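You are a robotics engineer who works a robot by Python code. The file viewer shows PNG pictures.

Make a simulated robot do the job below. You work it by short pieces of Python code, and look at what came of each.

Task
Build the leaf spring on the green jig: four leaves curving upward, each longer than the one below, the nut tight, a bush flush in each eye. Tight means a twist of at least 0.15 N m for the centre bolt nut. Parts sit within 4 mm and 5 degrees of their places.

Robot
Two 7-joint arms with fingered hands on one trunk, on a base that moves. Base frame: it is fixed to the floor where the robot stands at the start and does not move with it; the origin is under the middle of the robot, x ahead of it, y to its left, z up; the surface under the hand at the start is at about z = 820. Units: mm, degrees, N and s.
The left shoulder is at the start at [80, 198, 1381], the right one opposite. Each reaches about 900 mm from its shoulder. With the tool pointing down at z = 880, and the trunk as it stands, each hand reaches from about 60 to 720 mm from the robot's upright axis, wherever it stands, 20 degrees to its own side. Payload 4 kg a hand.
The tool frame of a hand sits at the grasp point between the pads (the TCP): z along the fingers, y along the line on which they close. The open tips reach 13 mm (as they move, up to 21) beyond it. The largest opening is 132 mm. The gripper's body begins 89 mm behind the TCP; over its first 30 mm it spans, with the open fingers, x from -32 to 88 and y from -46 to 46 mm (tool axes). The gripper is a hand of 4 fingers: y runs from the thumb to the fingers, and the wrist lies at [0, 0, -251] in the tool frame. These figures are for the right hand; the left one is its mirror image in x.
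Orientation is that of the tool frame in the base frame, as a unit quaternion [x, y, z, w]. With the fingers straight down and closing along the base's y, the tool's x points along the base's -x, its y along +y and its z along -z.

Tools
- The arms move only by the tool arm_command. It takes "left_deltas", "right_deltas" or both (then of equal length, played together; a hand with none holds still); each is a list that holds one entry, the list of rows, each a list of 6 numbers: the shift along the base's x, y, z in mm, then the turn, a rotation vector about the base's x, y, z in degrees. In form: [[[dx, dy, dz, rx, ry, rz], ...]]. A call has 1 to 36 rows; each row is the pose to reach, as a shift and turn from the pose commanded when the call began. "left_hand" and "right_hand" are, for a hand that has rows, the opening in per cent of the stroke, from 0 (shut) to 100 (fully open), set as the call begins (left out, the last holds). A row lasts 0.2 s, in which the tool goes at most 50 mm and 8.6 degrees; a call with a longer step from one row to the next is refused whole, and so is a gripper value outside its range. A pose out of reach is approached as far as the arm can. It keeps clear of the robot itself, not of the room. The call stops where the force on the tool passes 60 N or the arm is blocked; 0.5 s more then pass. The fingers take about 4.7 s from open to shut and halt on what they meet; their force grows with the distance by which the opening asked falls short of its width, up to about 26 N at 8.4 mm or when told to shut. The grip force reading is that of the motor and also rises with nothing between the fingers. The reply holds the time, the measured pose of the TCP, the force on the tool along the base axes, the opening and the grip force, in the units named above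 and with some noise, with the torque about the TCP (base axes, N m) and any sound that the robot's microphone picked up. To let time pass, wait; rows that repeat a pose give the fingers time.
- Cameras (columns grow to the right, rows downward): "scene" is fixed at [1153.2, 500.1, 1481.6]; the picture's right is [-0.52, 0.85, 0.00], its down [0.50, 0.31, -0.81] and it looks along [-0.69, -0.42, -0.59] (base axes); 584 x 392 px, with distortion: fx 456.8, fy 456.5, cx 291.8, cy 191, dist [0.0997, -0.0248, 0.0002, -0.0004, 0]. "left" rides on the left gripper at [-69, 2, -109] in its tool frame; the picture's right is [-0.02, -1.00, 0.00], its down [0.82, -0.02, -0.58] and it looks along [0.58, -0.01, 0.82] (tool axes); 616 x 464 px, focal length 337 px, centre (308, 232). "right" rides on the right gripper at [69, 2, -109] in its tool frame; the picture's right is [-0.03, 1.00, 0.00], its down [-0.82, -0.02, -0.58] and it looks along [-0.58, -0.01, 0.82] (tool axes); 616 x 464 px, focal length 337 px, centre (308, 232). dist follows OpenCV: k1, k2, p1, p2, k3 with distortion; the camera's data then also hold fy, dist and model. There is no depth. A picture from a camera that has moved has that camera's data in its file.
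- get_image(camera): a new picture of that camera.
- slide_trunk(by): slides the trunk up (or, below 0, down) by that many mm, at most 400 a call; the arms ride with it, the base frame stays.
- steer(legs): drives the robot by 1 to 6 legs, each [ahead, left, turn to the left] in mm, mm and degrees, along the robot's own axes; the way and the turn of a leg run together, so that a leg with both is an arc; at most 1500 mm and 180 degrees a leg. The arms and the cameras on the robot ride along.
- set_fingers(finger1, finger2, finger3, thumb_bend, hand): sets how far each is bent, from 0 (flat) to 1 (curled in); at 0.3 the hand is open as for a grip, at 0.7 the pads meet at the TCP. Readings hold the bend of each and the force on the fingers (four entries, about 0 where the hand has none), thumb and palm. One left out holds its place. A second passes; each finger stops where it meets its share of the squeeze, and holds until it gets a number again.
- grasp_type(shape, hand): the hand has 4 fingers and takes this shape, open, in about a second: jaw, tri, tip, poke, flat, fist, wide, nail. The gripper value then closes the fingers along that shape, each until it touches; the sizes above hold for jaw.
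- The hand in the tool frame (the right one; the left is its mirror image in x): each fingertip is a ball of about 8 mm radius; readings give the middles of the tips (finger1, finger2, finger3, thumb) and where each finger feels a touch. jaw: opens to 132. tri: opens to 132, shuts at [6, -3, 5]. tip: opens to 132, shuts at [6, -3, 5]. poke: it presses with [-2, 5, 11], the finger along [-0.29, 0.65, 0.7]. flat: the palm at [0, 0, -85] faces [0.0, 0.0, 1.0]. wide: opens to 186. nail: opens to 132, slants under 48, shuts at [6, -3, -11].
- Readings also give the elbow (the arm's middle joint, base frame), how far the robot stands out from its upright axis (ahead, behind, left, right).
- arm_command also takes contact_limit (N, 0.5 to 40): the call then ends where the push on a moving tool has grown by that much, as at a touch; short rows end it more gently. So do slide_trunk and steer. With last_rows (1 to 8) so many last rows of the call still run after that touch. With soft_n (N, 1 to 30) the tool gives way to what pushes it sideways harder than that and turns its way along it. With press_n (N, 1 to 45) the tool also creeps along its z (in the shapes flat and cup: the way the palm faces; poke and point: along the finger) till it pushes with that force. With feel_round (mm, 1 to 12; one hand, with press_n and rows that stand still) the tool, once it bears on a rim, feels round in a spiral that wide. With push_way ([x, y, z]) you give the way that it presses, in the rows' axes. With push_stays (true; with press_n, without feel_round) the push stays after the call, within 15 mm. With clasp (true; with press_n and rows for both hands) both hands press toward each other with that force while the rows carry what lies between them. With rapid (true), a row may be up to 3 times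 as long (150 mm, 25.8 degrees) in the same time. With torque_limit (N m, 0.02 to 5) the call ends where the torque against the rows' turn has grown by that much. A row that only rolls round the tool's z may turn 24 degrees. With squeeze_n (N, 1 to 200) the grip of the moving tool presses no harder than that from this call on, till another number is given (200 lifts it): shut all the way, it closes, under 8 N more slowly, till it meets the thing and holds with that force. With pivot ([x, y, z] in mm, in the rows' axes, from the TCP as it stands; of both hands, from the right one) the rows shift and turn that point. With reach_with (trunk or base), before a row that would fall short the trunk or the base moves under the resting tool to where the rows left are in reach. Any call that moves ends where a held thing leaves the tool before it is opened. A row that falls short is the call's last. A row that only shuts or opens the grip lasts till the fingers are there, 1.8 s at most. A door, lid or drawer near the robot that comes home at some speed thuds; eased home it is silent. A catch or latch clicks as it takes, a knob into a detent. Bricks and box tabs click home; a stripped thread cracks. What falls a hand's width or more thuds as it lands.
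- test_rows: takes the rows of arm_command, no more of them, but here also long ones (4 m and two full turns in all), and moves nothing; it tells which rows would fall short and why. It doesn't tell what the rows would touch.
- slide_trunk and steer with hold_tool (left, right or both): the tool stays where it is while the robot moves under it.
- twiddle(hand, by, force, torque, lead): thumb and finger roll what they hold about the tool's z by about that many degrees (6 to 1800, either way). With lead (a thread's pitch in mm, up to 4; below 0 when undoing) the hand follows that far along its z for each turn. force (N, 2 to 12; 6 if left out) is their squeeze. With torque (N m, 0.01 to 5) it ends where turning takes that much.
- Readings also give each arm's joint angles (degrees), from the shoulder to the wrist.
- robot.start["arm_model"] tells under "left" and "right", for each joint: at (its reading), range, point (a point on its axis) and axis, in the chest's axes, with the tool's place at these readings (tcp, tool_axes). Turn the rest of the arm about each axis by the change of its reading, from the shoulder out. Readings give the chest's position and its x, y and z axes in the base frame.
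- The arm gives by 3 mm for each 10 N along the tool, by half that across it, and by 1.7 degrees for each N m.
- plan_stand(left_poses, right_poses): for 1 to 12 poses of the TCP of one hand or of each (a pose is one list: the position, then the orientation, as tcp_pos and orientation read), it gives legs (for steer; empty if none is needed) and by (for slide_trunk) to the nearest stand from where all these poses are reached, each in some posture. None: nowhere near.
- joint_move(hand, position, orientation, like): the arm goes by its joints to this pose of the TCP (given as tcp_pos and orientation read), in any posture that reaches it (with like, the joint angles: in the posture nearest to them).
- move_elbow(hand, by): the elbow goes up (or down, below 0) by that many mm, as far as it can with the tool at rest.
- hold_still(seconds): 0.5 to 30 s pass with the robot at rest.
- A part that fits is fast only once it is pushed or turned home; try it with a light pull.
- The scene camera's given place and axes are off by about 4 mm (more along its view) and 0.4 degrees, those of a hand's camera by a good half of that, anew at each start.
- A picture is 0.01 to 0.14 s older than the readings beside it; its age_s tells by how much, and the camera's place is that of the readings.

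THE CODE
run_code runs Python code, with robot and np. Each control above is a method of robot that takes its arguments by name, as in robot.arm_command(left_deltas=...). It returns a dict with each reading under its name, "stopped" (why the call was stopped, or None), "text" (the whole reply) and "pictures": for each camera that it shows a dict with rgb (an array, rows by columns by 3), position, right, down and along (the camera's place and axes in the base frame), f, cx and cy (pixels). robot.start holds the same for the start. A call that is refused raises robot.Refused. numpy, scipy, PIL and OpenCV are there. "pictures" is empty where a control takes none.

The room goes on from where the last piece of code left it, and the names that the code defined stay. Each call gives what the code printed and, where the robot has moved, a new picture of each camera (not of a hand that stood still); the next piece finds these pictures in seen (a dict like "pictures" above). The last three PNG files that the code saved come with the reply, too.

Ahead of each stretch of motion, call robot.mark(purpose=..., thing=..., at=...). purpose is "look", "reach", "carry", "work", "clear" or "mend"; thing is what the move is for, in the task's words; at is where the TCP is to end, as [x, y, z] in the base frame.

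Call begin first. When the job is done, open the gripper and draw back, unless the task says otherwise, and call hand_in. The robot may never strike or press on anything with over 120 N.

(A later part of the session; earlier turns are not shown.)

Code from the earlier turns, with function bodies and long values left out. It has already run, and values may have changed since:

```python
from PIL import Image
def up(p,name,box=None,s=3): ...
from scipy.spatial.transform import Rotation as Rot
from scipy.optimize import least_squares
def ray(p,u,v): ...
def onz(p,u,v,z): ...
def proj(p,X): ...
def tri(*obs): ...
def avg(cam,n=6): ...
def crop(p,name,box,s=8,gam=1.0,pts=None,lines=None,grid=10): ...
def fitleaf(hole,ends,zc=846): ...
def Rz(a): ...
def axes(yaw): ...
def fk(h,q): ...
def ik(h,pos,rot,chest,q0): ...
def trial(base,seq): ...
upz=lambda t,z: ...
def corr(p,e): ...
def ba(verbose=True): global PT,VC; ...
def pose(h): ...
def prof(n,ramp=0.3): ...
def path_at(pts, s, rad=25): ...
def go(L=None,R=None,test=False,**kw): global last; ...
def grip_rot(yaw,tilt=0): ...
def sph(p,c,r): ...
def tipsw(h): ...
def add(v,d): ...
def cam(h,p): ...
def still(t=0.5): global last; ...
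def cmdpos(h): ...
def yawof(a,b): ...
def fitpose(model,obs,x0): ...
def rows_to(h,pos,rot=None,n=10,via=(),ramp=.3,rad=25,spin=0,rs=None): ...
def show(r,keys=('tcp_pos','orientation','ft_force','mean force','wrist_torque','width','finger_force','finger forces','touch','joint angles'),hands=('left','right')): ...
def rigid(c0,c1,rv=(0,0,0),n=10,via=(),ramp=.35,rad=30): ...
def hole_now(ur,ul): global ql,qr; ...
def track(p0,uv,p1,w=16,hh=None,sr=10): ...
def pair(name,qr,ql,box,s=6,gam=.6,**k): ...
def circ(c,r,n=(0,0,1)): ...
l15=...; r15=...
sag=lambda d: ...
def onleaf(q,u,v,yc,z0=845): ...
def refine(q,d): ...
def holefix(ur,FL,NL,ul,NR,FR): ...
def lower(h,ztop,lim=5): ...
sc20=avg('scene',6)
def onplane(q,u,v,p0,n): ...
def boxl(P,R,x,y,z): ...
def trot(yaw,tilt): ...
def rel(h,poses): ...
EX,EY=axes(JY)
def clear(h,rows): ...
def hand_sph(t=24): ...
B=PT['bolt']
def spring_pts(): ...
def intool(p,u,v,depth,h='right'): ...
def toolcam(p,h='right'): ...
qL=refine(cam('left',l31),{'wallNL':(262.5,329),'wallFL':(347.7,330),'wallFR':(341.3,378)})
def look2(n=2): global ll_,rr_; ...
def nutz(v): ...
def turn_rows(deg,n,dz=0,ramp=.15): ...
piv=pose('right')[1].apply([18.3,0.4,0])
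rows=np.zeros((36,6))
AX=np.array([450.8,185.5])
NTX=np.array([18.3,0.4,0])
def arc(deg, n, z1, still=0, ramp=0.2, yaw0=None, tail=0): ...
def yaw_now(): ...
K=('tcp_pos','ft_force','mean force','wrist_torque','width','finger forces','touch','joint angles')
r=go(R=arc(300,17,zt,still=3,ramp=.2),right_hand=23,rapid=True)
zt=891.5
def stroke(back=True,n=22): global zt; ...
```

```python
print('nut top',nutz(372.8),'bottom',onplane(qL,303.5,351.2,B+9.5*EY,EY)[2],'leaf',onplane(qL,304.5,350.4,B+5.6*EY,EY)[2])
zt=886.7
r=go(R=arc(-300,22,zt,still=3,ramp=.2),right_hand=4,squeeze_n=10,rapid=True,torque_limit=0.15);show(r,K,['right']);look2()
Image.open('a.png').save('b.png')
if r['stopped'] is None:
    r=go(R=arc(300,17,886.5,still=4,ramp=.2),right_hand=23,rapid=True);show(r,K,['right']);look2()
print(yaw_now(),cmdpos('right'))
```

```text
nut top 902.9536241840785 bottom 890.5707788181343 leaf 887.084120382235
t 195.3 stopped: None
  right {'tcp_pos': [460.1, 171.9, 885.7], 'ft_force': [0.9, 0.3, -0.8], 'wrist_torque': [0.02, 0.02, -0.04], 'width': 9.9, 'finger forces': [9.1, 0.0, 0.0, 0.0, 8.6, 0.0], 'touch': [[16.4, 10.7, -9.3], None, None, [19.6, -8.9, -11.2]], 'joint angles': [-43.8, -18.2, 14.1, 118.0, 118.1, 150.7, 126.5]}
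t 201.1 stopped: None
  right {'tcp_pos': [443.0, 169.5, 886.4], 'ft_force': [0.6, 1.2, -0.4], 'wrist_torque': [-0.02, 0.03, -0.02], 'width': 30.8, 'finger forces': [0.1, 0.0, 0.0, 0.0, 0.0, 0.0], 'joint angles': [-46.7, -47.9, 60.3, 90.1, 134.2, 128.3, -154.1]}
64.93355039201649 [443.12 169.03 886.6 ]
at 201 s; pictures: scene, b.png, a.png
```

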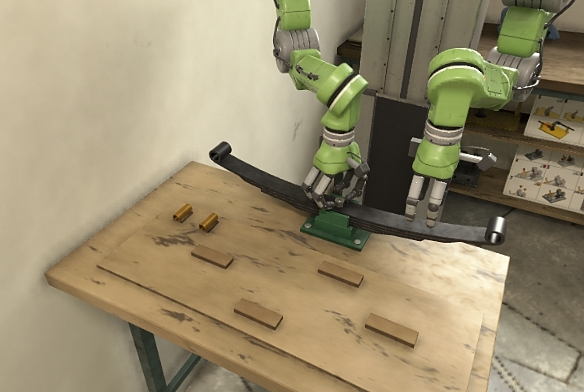

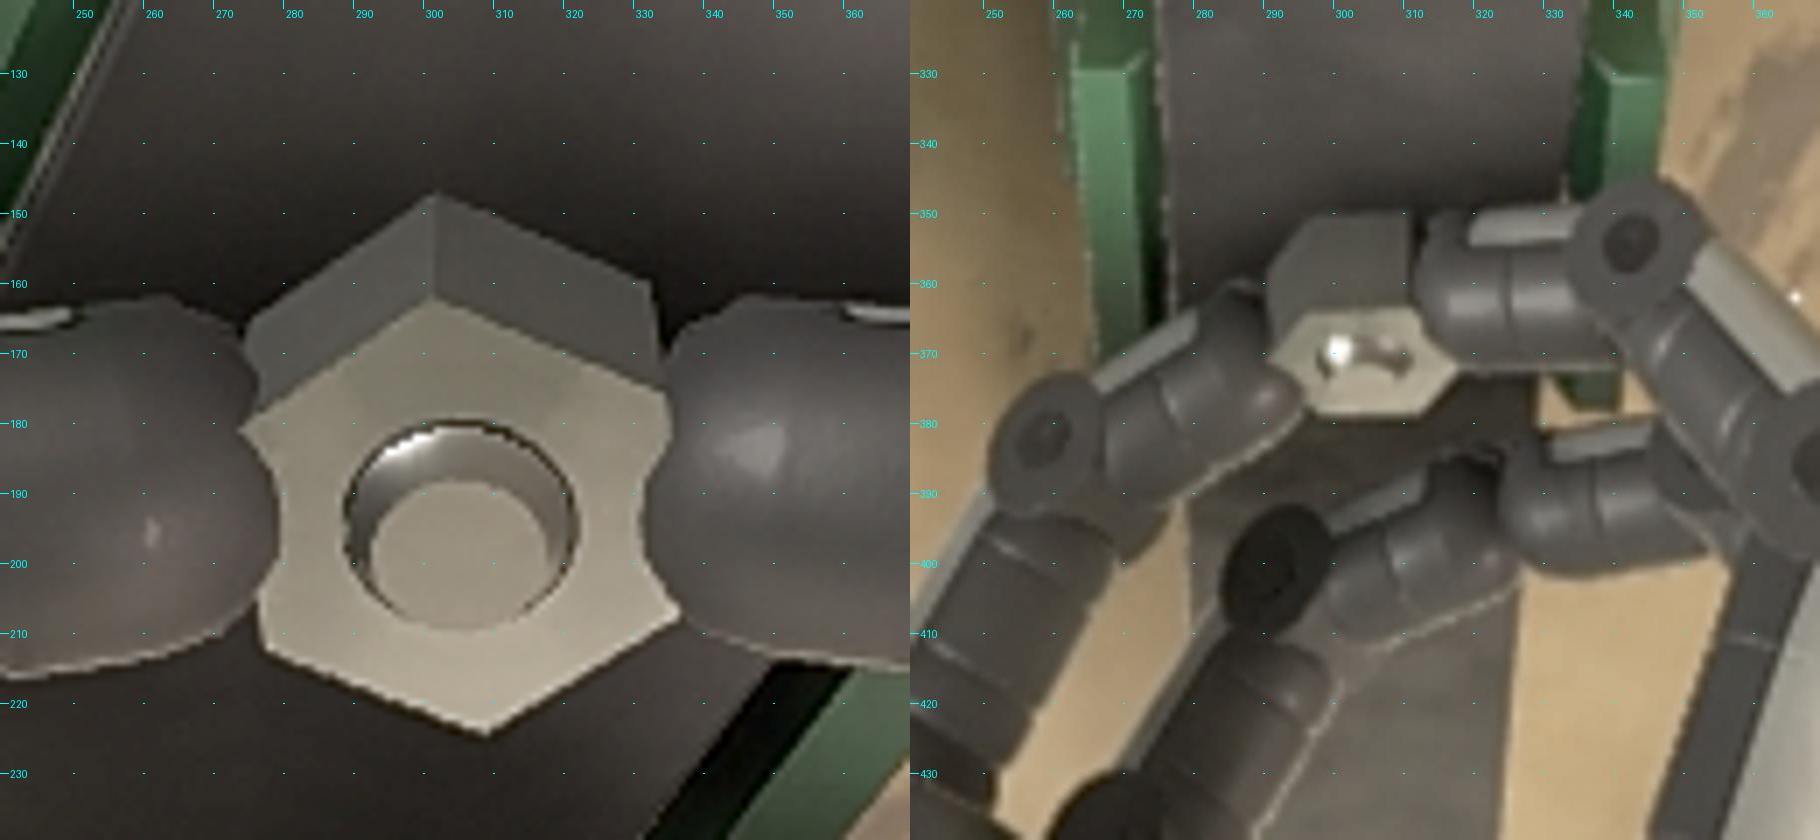

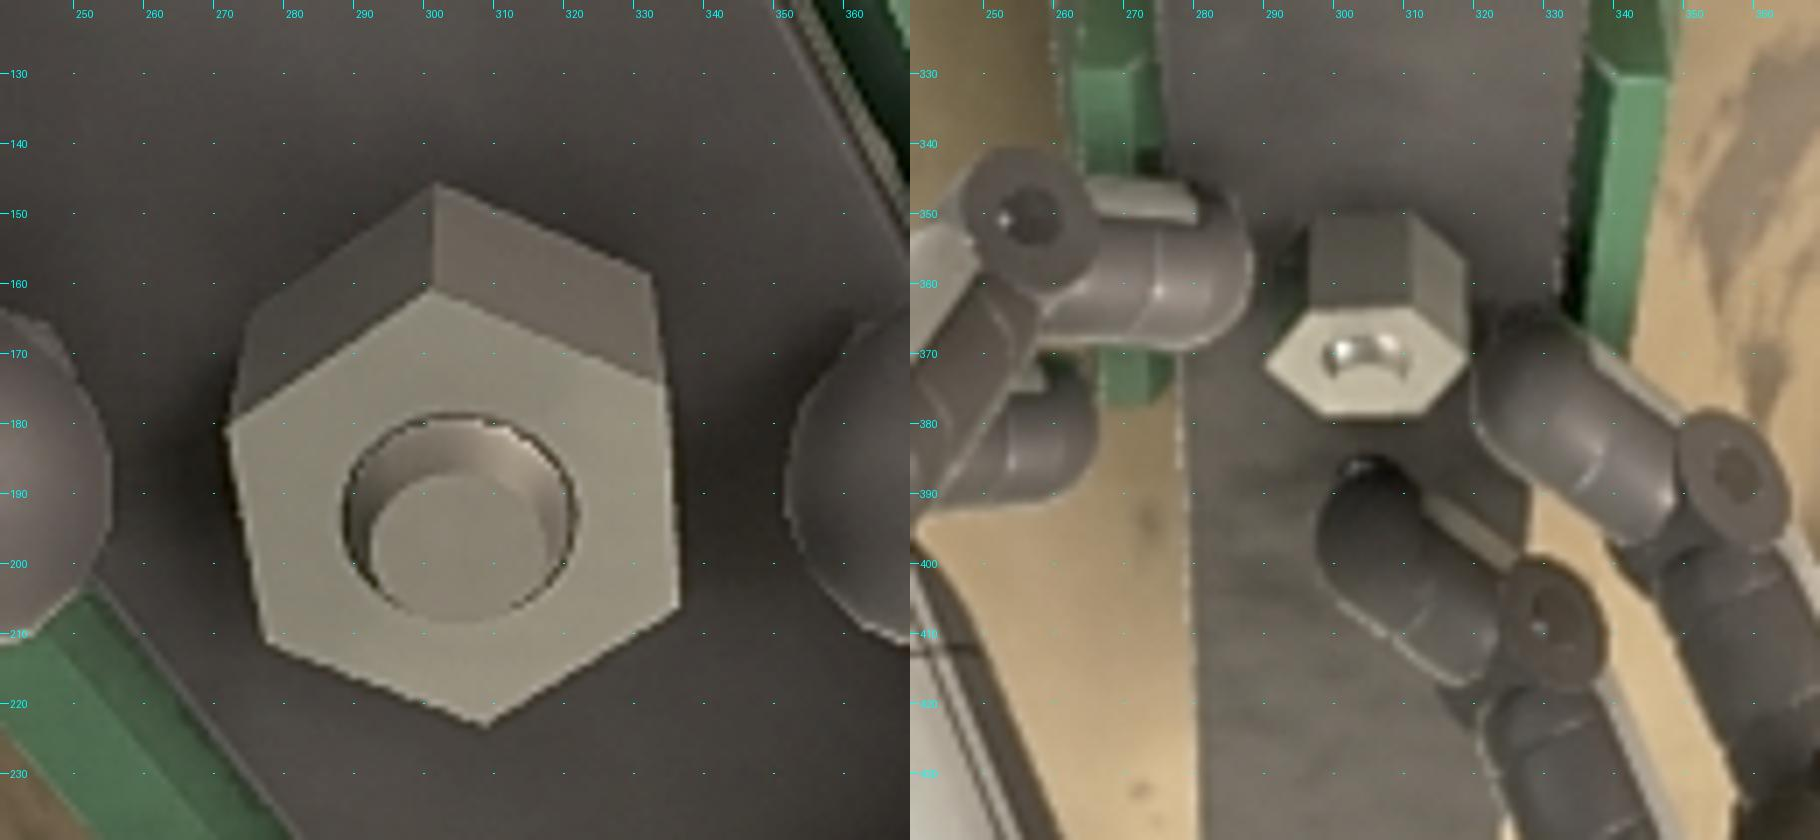

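```python
def tq(r):
    R=Rot.from_quat(r['right_orientation']);F=np.array(r.get('right_mean force',r['right_ft_force']))
    return round(float(r['right_wrist_torque'][2]-np.cross(R.apply(NTX),F)[2]),3)
r=go(R=arc(-300,25,885.9,still=3,ramp=.2),right_hand=0,squeeze_n=16,rapid=True,torque_limit=0.15);show(r,K,['right']);print('torque',tq(r),yaw_now());look2()
Image.open('a.png').save('b.png')
if r['stopped'] is None and tq(r)<0.08:
    r=go(R=arc(300,17,886.1,still=4,ramp=.2),right_hand=23,rapid=True);show(r,K,['right']);look2()
print(yaw_now(),cmdpos('right'))
```

```text
t 208.4 stopped: None
  right {'tcp_pos': [462.2, 171.4, 887.0], 'ft_force': [-1.3, -2.6, 0.8], 'wrist_torque': [-0.01, -0.06, 0.1], 'width': 6.1, 'finger forces': [13.9, 0.0, 0.0, 0.0, 15.8, 0.0], 'touch': [[17.3, 10.4, -7.8], None, None, [20.4, -9.6, -8.9]], 'joint angles': [-44.1, -17.5, 13.0, 118.5, 117.6, 150.9, 126.7]}
torque -46.066 124.87257525036911
t 214.2 stopped: None
  right {'tcp_pos': [441.0, 169.5, 884.1], 'ft_force': [0.8, 0.0, -0.8], 'wrist_torque': [-0.01, 0.02, 0.0], 'width': 30.1, 'finger forces': [0.0, 0.0, 0.1, 0.0, 0.1, 0.0], 'joint angles': [-47.0, -47.5, 59.2, 90.8, 134.1, 128.3, -154.0]}
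64.99519509926189 [441.94 169.62 886.32]
at 214 s; pictures: scene, b.png, a.png
```

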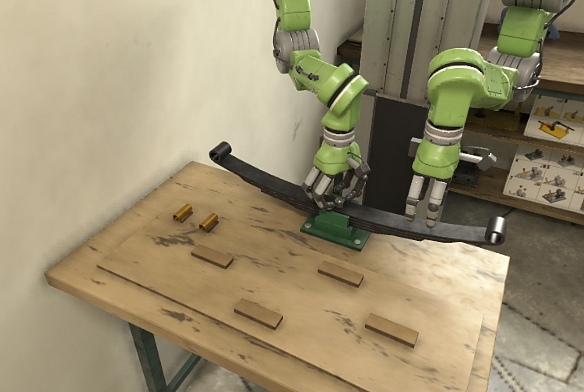

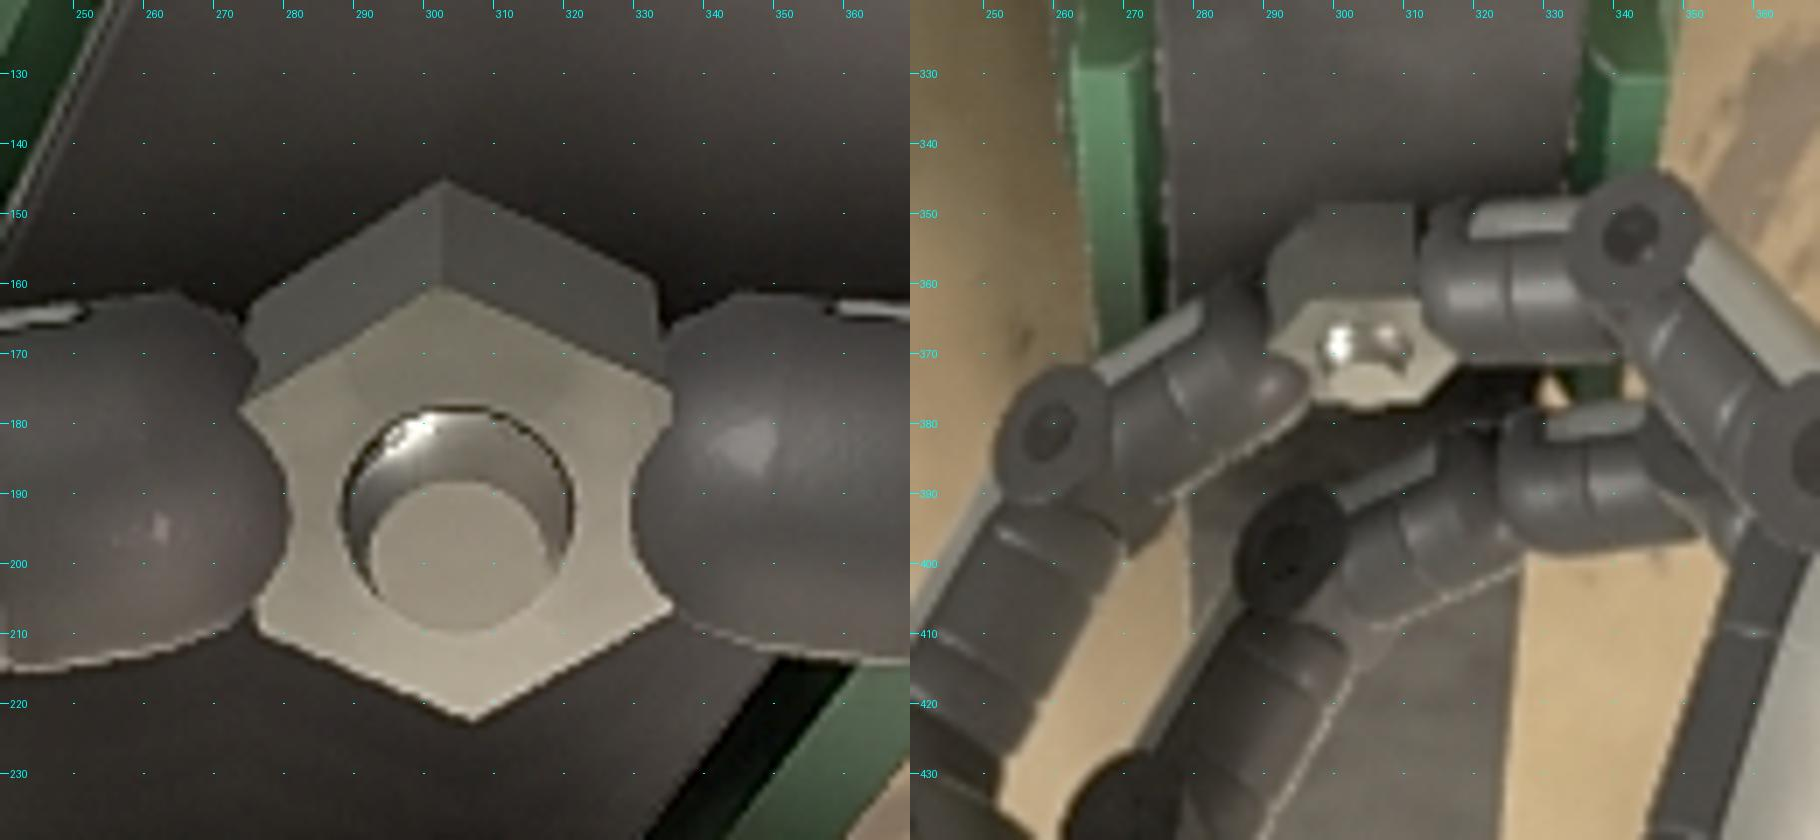

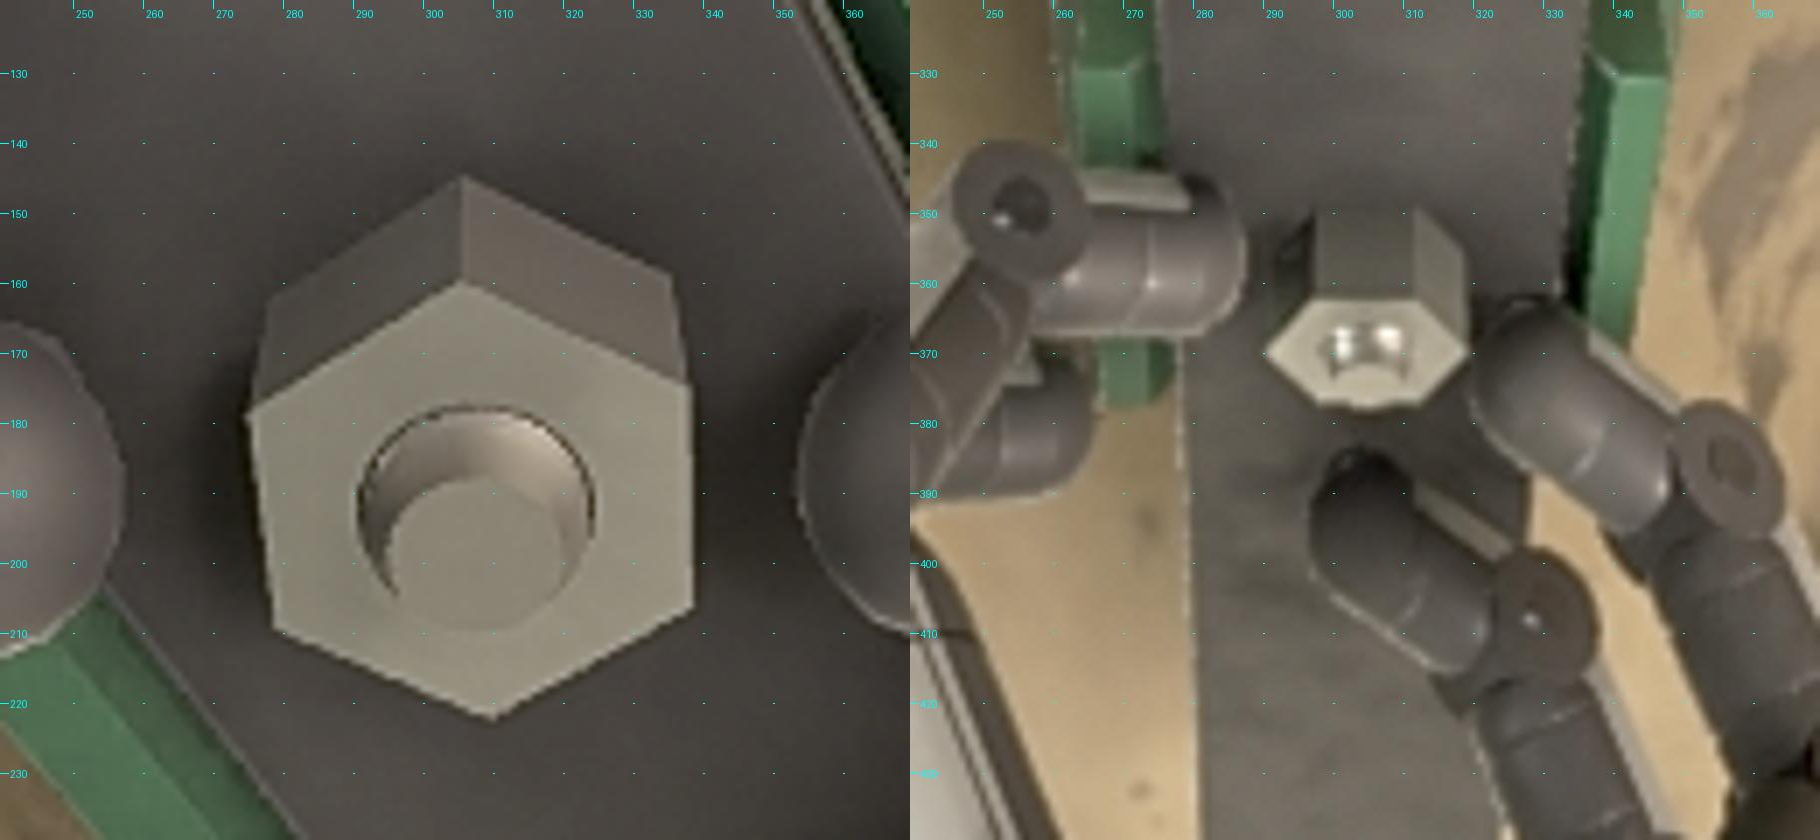

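```python
def tq(r):
    R=Rot.from_quat(r['right_orientation']);F=np.array(r.get('right_mean force',r['right_ft_force']))
    return round(float(r['right_wrist_torque'][2]-np.cross(R.apply(NTX)/1000,F)[2]),3)
r=go(R=[[.9,-.45,-.2,0,0,0]]*4,right_hand=0,squeeze_n=22);show(r,K,['right']);print(tq(r))
piv=pose('right')[1].apply(NTX);piv[2]=0
rows=np.zeros((36,6));rows[:,5]=-np.arange(1,37)*7.5
r=go(R=rows,pivot=piv.round(2).tolist(),torque_limit=0.2);show(r,K,['right']);print('torque',tq(r),yaw_now());look2()
```

```text
t 215.4 stopped: None
  right {'tcp_pos': [443.3, 167.7, 885.5], 'ft_force': [0.6, 0.3, -0.2], 'mean force': [0.25, -0.16, 0.59], 'wrist_torque': [-0.01, -0.01, 0.01], 'width': 11.3, 'finger forces': [0.4, 0.1, 0.0, 0.1, 0.1, 0.0], 'touch': [[17.8, 9.0, -11.2], None, None, None], 'joint angles': [-46.7, -47.3, 59.2, 90.6, 134.1, 128.3, -154.1]}
0.015
t 217.3 stopped: stopped in row 7 (right hand): the torque grew by the amount asked; the commanded pose is now the measured one
  right {'tcp_pos': [434.4, 178.5, 885.3], 'ft_force': [-0.9, 0.8, 1.1], 'wrist_torque': [0.01, -0.02, 0.13], 'width': 5.4, 'finger forces': [18.8, 0.0, 0.0, 0.0, 20.2, 0.1], 'touch': [[15.5, 10.1, -6.9], None, None, [20.4, -10.2, -8.1]], 'joint angles': [-50.1, -43.1, 52.7, 95.1, 131.2, 131.8, -111.5]}
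   stopped in row 7 (right hand) the torque grew by the amount asked; the commanded pose is now the measured one
torque 0.11 23.31874607306155
at 217 s; pictures: scene, right, a.png
```

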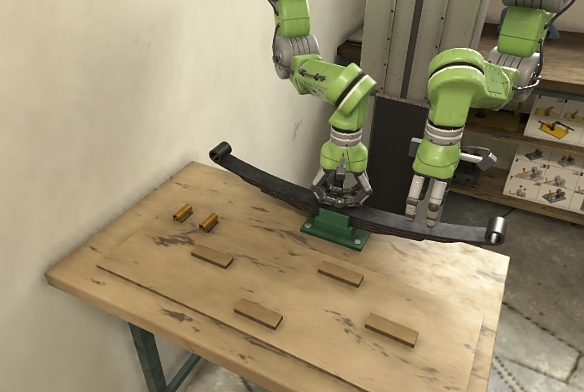

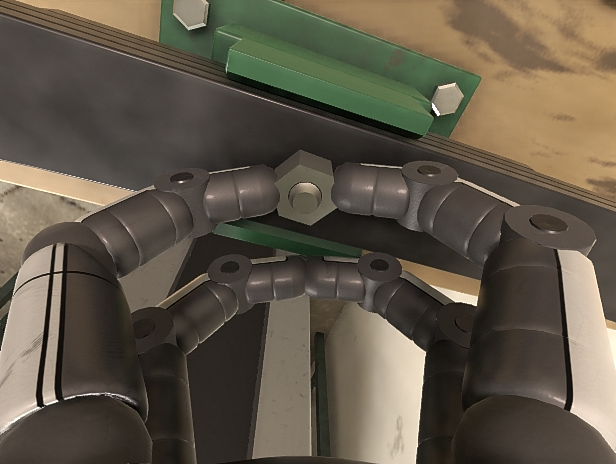

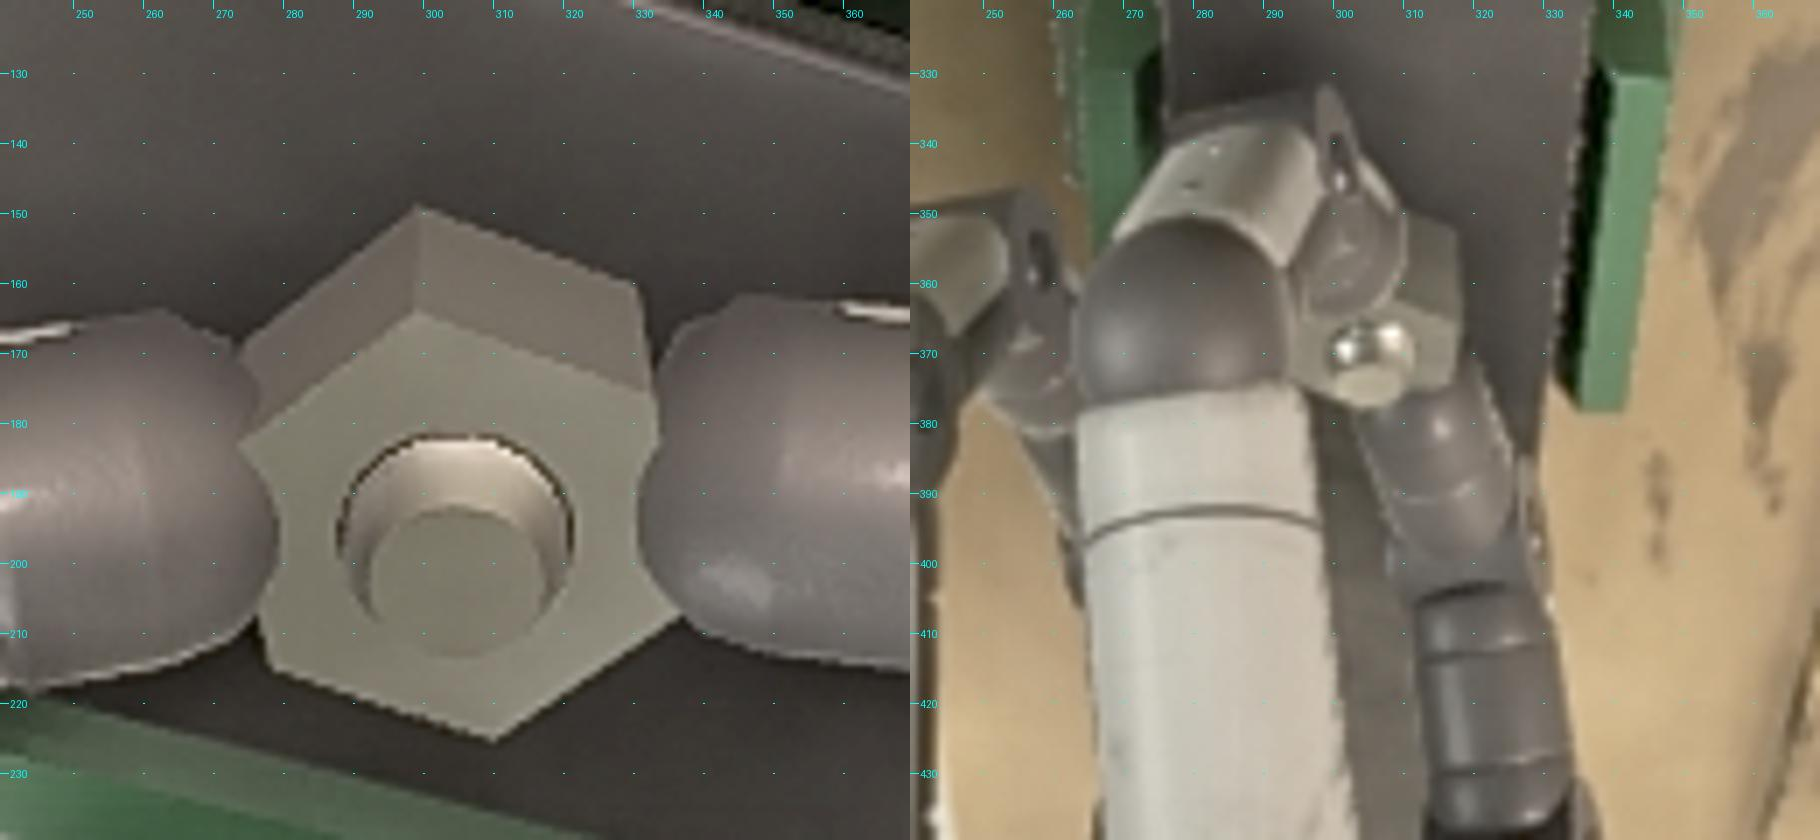

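```python
for i in range(4):
    piv=pose('right')[1].apply(NTX);piv[2]=0
    rows=np.zeros((5,6));rows[:,5]=[-2,-4,-6,-6,-6]
    r=go(R=rows,pivot=piv.round(2).tolist(),squeeze_n=26);show(r,K,['right']);print('torque',tq(r),yaw_now())
    if r['stopped'] or tq(r)>0.22: break
look2()
```

```text
t 218.3 stopped: None
  right {'tcp_pos': [435.0, 180.3, 886.8], 'ft_force': [-0.2, 1.2, 0.1], 'mean force': [-0.79, 1.27, 0.91], 'wrist_torque': [0.02, -0.04, 0.26], 'width': 6.0, 'finger forces': [23.6, 0.1, 0.0, 0.0, 25.0, 0.0], 'touch': [[14.0, 10.2, -5.3], None, None, [19.8, -9.4, -6.5]], 'joint angles': [-50.7, -42.3, 51.9, 95.4, 130.5, 132.4, -105.9]}
torque 0.234 17.721199007088703
at 218 s; pictures: scene, right, a.png
```

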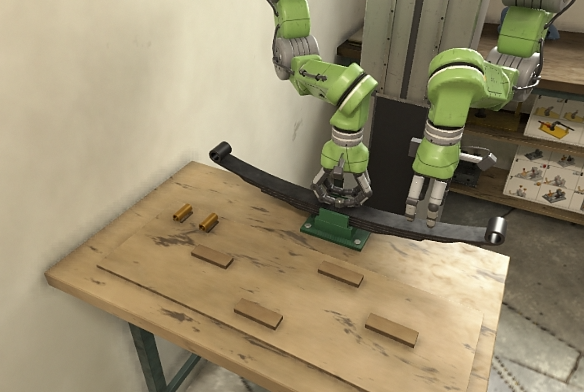

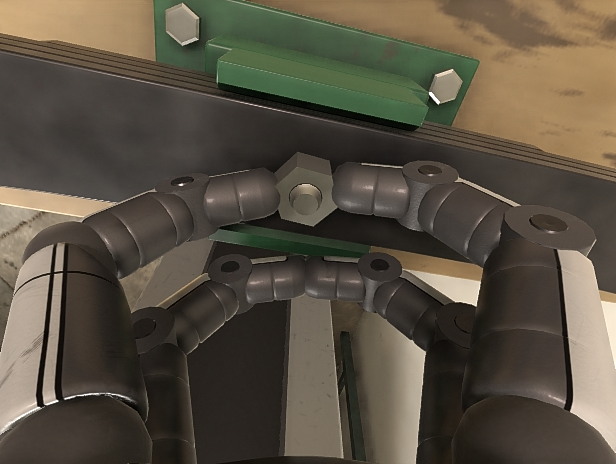

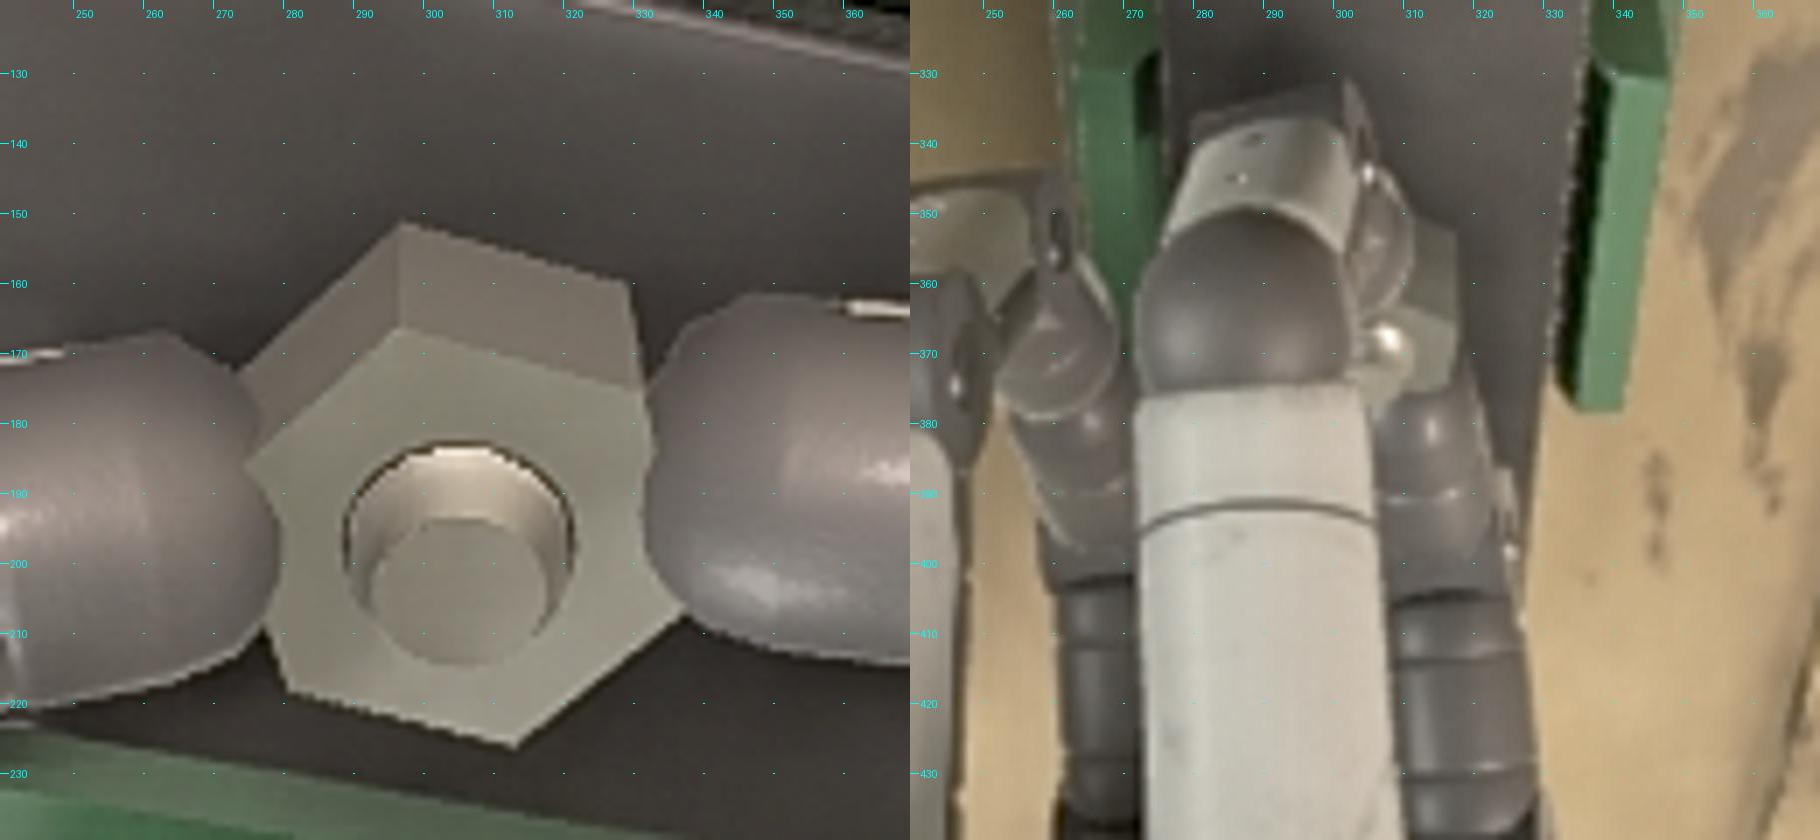

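```python
piv=pose('right')[1].apply(NTX);piv[2]=0
rows=np.zeros((4,6));rows[:,5]=[-2,-4,-4,-4]
r=go(R=rows,pivot=piv.round(2).tolist());show(r,K,['right']);print('torque',tq(r),yaw_now());look2()
# bushes: gather what the earlier pictures show
crop(r15,'b.png',(410,0,616,200),6,.7);crop(l15,'c.png',(150,300,260,410),9,.7)
```

```text
t 219.6 stopped: None
  right {'tcp_pos': [432.3, 181.7, 885.5], 'ft_force': [-1.3, -0.5, 2.0], 'mean force': [-0.69, -0.73, 2.46], 'wrist_torque': [-0.04, -0.01, 0.29], 'width': 6.7, 'finger forces': [23.9, 0.1, 0.0, 0.0, 26.7, 0.0], 'touch': [[14.8, 10.6, -5.9], None, None, [21.1, -10.7, -6.7]], 'joint angles': [-50.9, -41.9, 51.0, 96.0, 130.7, 132.6, -101.5]}
torque 0.3 13.554961701419462
at 220 s; pictures: scene, right, a.png, b.png, c.png
```

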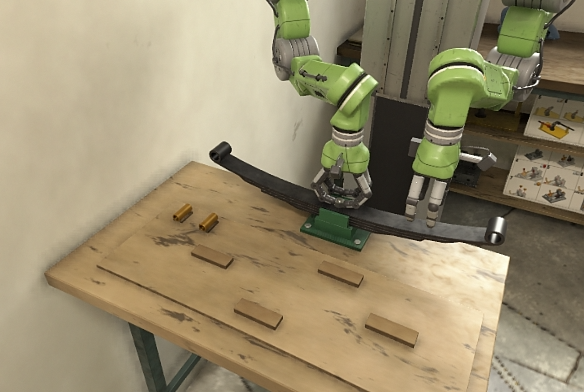

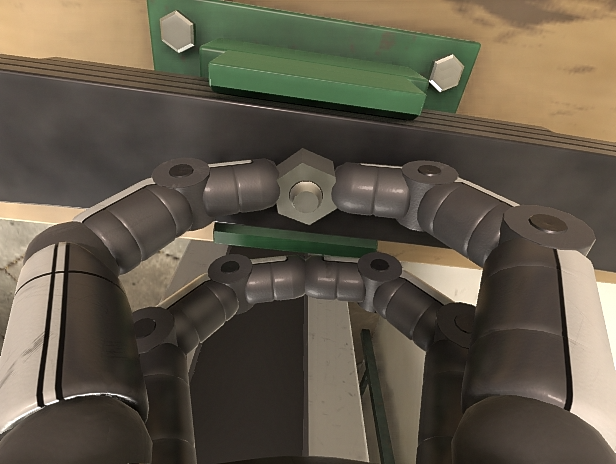

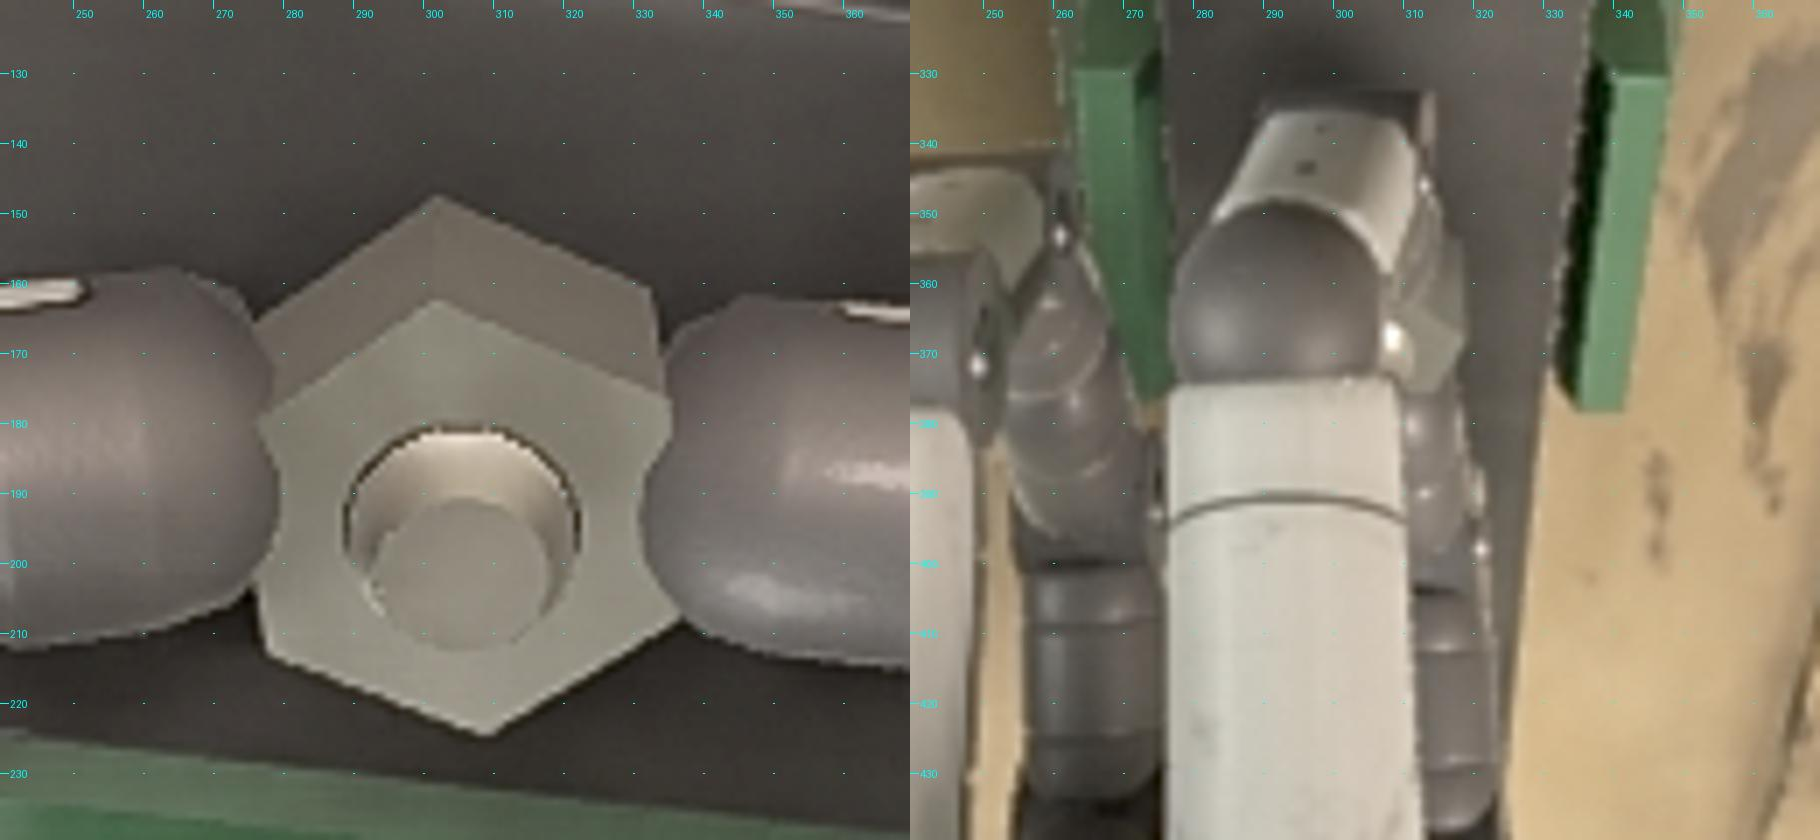

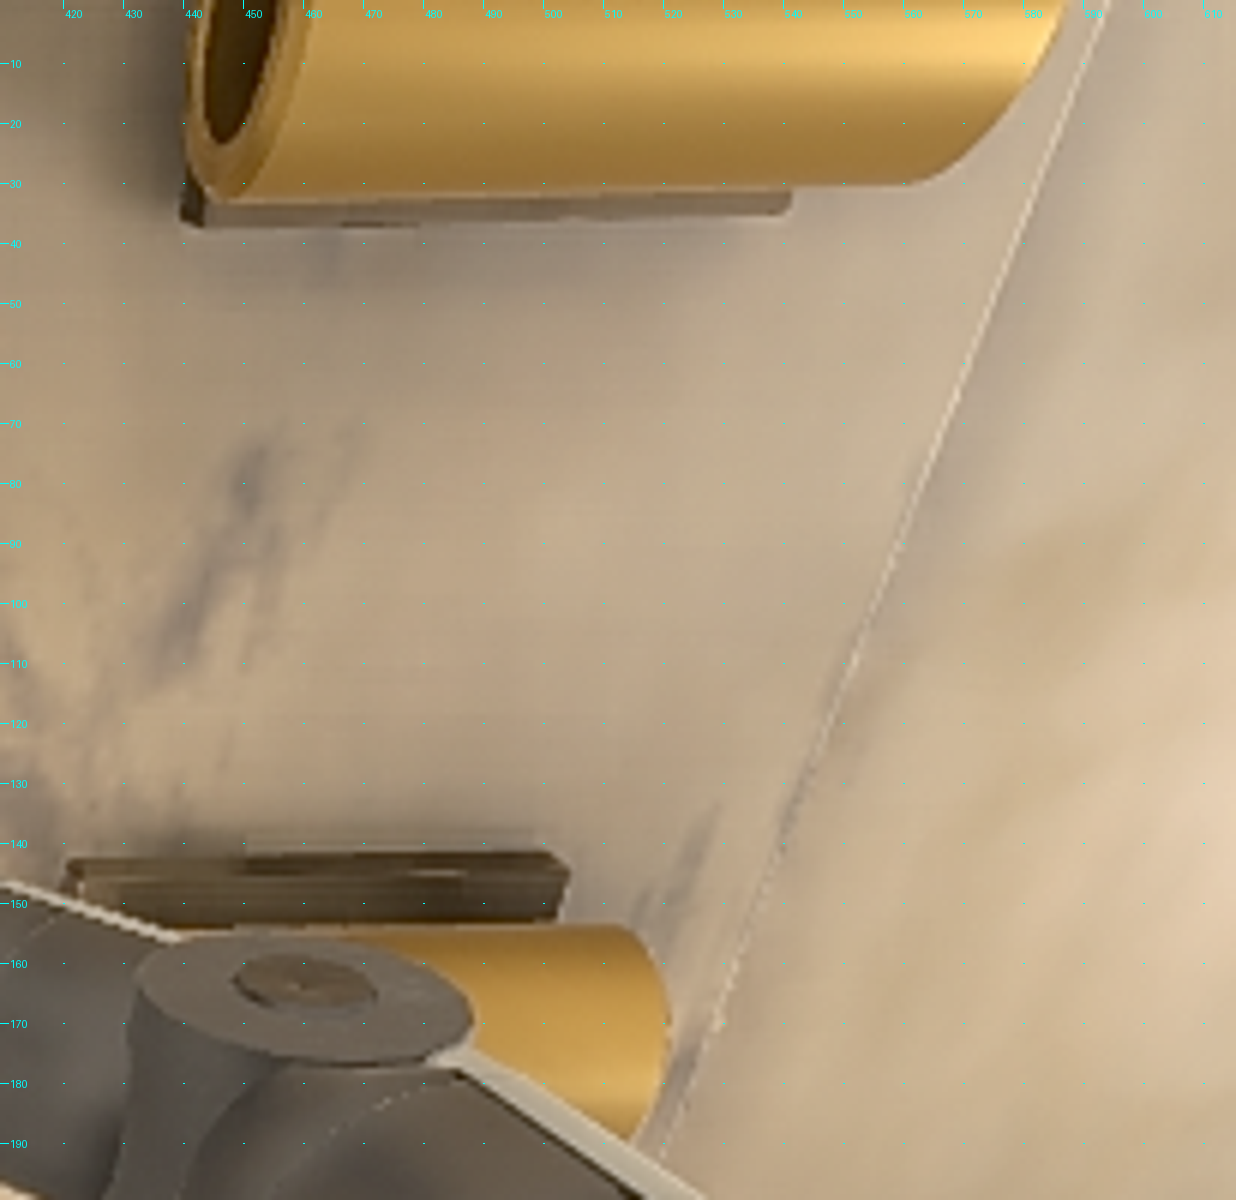

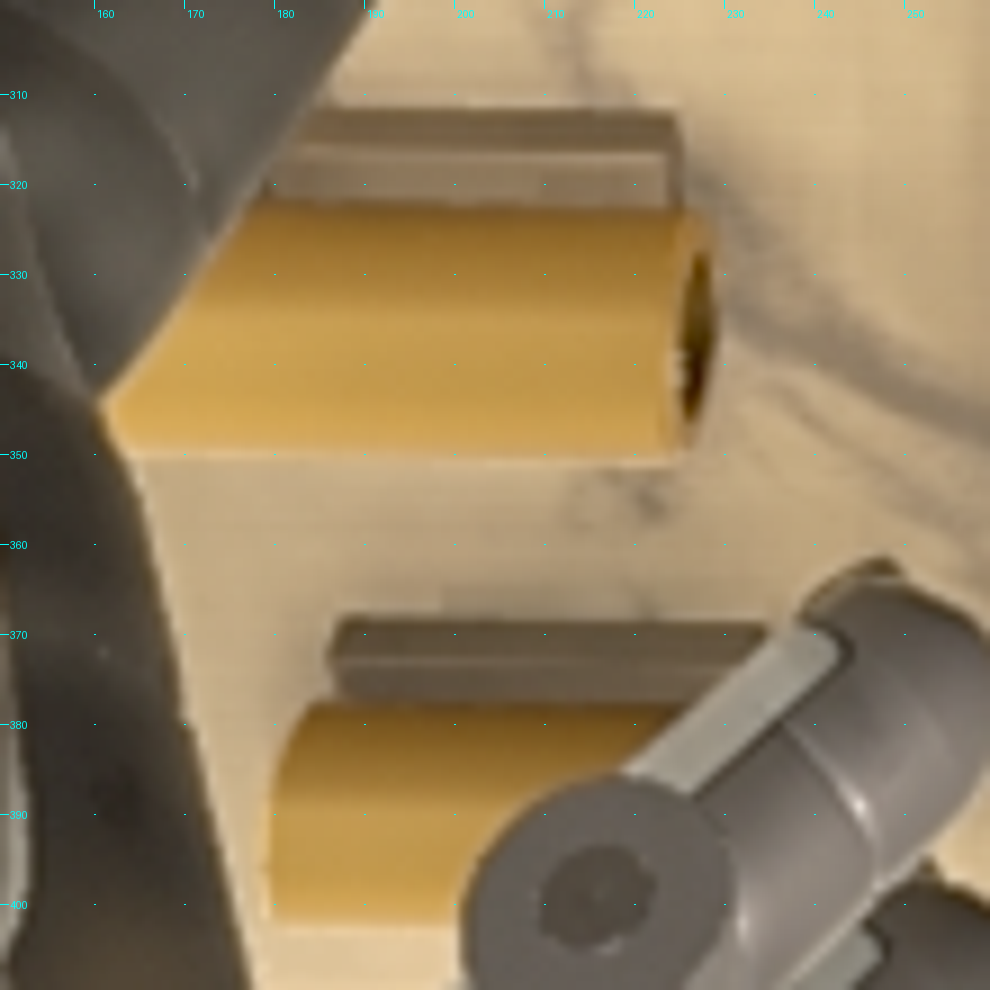

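```python
qs=cam('scene',sc20)
def fitbush(obs,x0):
    def f(x):
        e=axes(x[3])[0];return np.r_[np.concatenate([(proj(q,x[:3]+s*22.5*e)[0]-uv)*w for q,s,uv,w in obs]),(x[3]-4.7)/1.0]
    r=least_squares(f,x0);return r.x,r.fun
b1=fitbush([(qs,1,(175.2,217.3),2),(VC['r0'],-1,(247.8,298.4),1.5),(cam('right',r15),1,(450,4),.3)],[603,-128,840,4.7]);print(b1)
b2=fitbush([(qs,1,(201.2,227),2),(VC['r0'],-1,(312.8,294.8),1.5),(cam('left',l15),1,(227,337),.5)],[598,-58,840,4.7]);print(b2)
def cyl(c,e,r,L=22.5): return [circ(c+L*e,r,e),circ(c-L*e,r,e)]
crop(VC['r21'],'a.png',(0,0,480,120),3.5,.7,lines=[circ(b[0][:3]-21.5*EX,9.8,EX) for b in(b1,b2)])
print('rail',onplane(cam('left',l15),205,316.3,onz(cam('left',l15),205,311.8,828),EY),onz(cam('left',l15),205,311.8,828))
Ru=trot(4.65,0);EL=np.r_[B[:2],938.5]+296.7*EY+22.5*EX;ER=np.r_[B[:2],938.5]-296.7*EY+22.5*EX;print(EL,ER)
seq=[(np.array([500,150,930]),Ru),(np.array([632,-124,880]),Ru),(np.array([632,-124,831]),Ru),(ER+62*EX-[0,0,11],Ru),(ER+26*EX-[0,0,11],Ru),(np.array([627,-54,831]),Ru),(np.array([580,100,930]),Ru),(np.array([540,300,930]),Ru),(EL+62*EX-[0,0,11],Ru),(EL+26*EX-[0,0,11],Ru)]
Rl=pose('left')[1];pl=cmdpos('left')
for park,ya in(([330,660,1000],45),([400,660,980],30)):
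    ls=[(pl,Rl)]*5+[(np.array([430,450,1000]),Rl)]+[(np.array(park),Rz(ya)*Rl)]*4
    print(go(rel('left',ls),rel('right',seq),test=True))
```

```text
(array([ 602.13, -124.35,  840.63,    5.24]), array([ 0.76,  0.24,  0.53,  0.35,  0.14, -1.32,  0.54]))
(array([597.78, -55.26, 840.27,   4.92]), array([ 0.16,  0.58,  0.18, -0.3 ,  0.05,  1.25,  0.22]))
rail [603.91 -39.89 832.09] [602.9  -39.98 828.  ]
[449.07 483.26 938.5 ] [ 497.18 -108.19  938.5 ]
left hand would fall short: row 6, 7, 8, 9 (row 6: the arm would meet the robot's body; short by 64.0 mm and 0.0 degrees; another posture of the arm reaches the last pose; with reach_with the robot looks for a place from which the rows are in reach)
right hand would fall short: row 9 (row 9: the arm would meet the other arm; short by 83.0 mm and 0.0 degrees; the last pose is in reach with the trunk moved by -150.0 mm; with reach_with the robot looks for a place from which the rows are in reach)
left fingertips at the last pose, as now bent (base frame): [[293.0, 644.0, 995.0], [320.0, 621.0, 995.0], [366.0, 675.0, 995.0], [338.0, 699.0, 995.0]]
right fingertips at the last pose, as now bent (base frame): [[494.0, 472.0, 939.0], [458.0, 480.0, 940.0], [457.0, 490.0, 940.0], [494.0, 502.0, 939.0]]
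left hand would fall short: row 6, 7, 8, 9 (row 6: the arm would meet the robot's body; short by 64.0 mm and 0.0 degrees; another posture of the arm reaches the last pose; with reach_with the robot looks for a place from which the rows are in reach)
right hand would fall short: row 9 (row 9: the arm would meet the other arm; short by 83.0 mm and 0.0 degrees; the last pose is in reach with the trunk moved by -150.0 mm; with reach_with the robot looks for a place from which the rows are in reach)
left fingertips at the last pose, as now bent (base frame): [[360.0, 654.0, 975.0], [381.0, 625.0, 975.0], [439.0, 665.0, 975.0], [418.0, 696.0, 975.0]]
right fingertips at the last pose, as now bent (base frame): [[494.0, 472.0, 939.0], [458.0, 480.0, 940.0], [457.0, 490.0, 940.0], [494.0, 502.0, 939.0]]
at 220 s; pictures: scene, a.png
```

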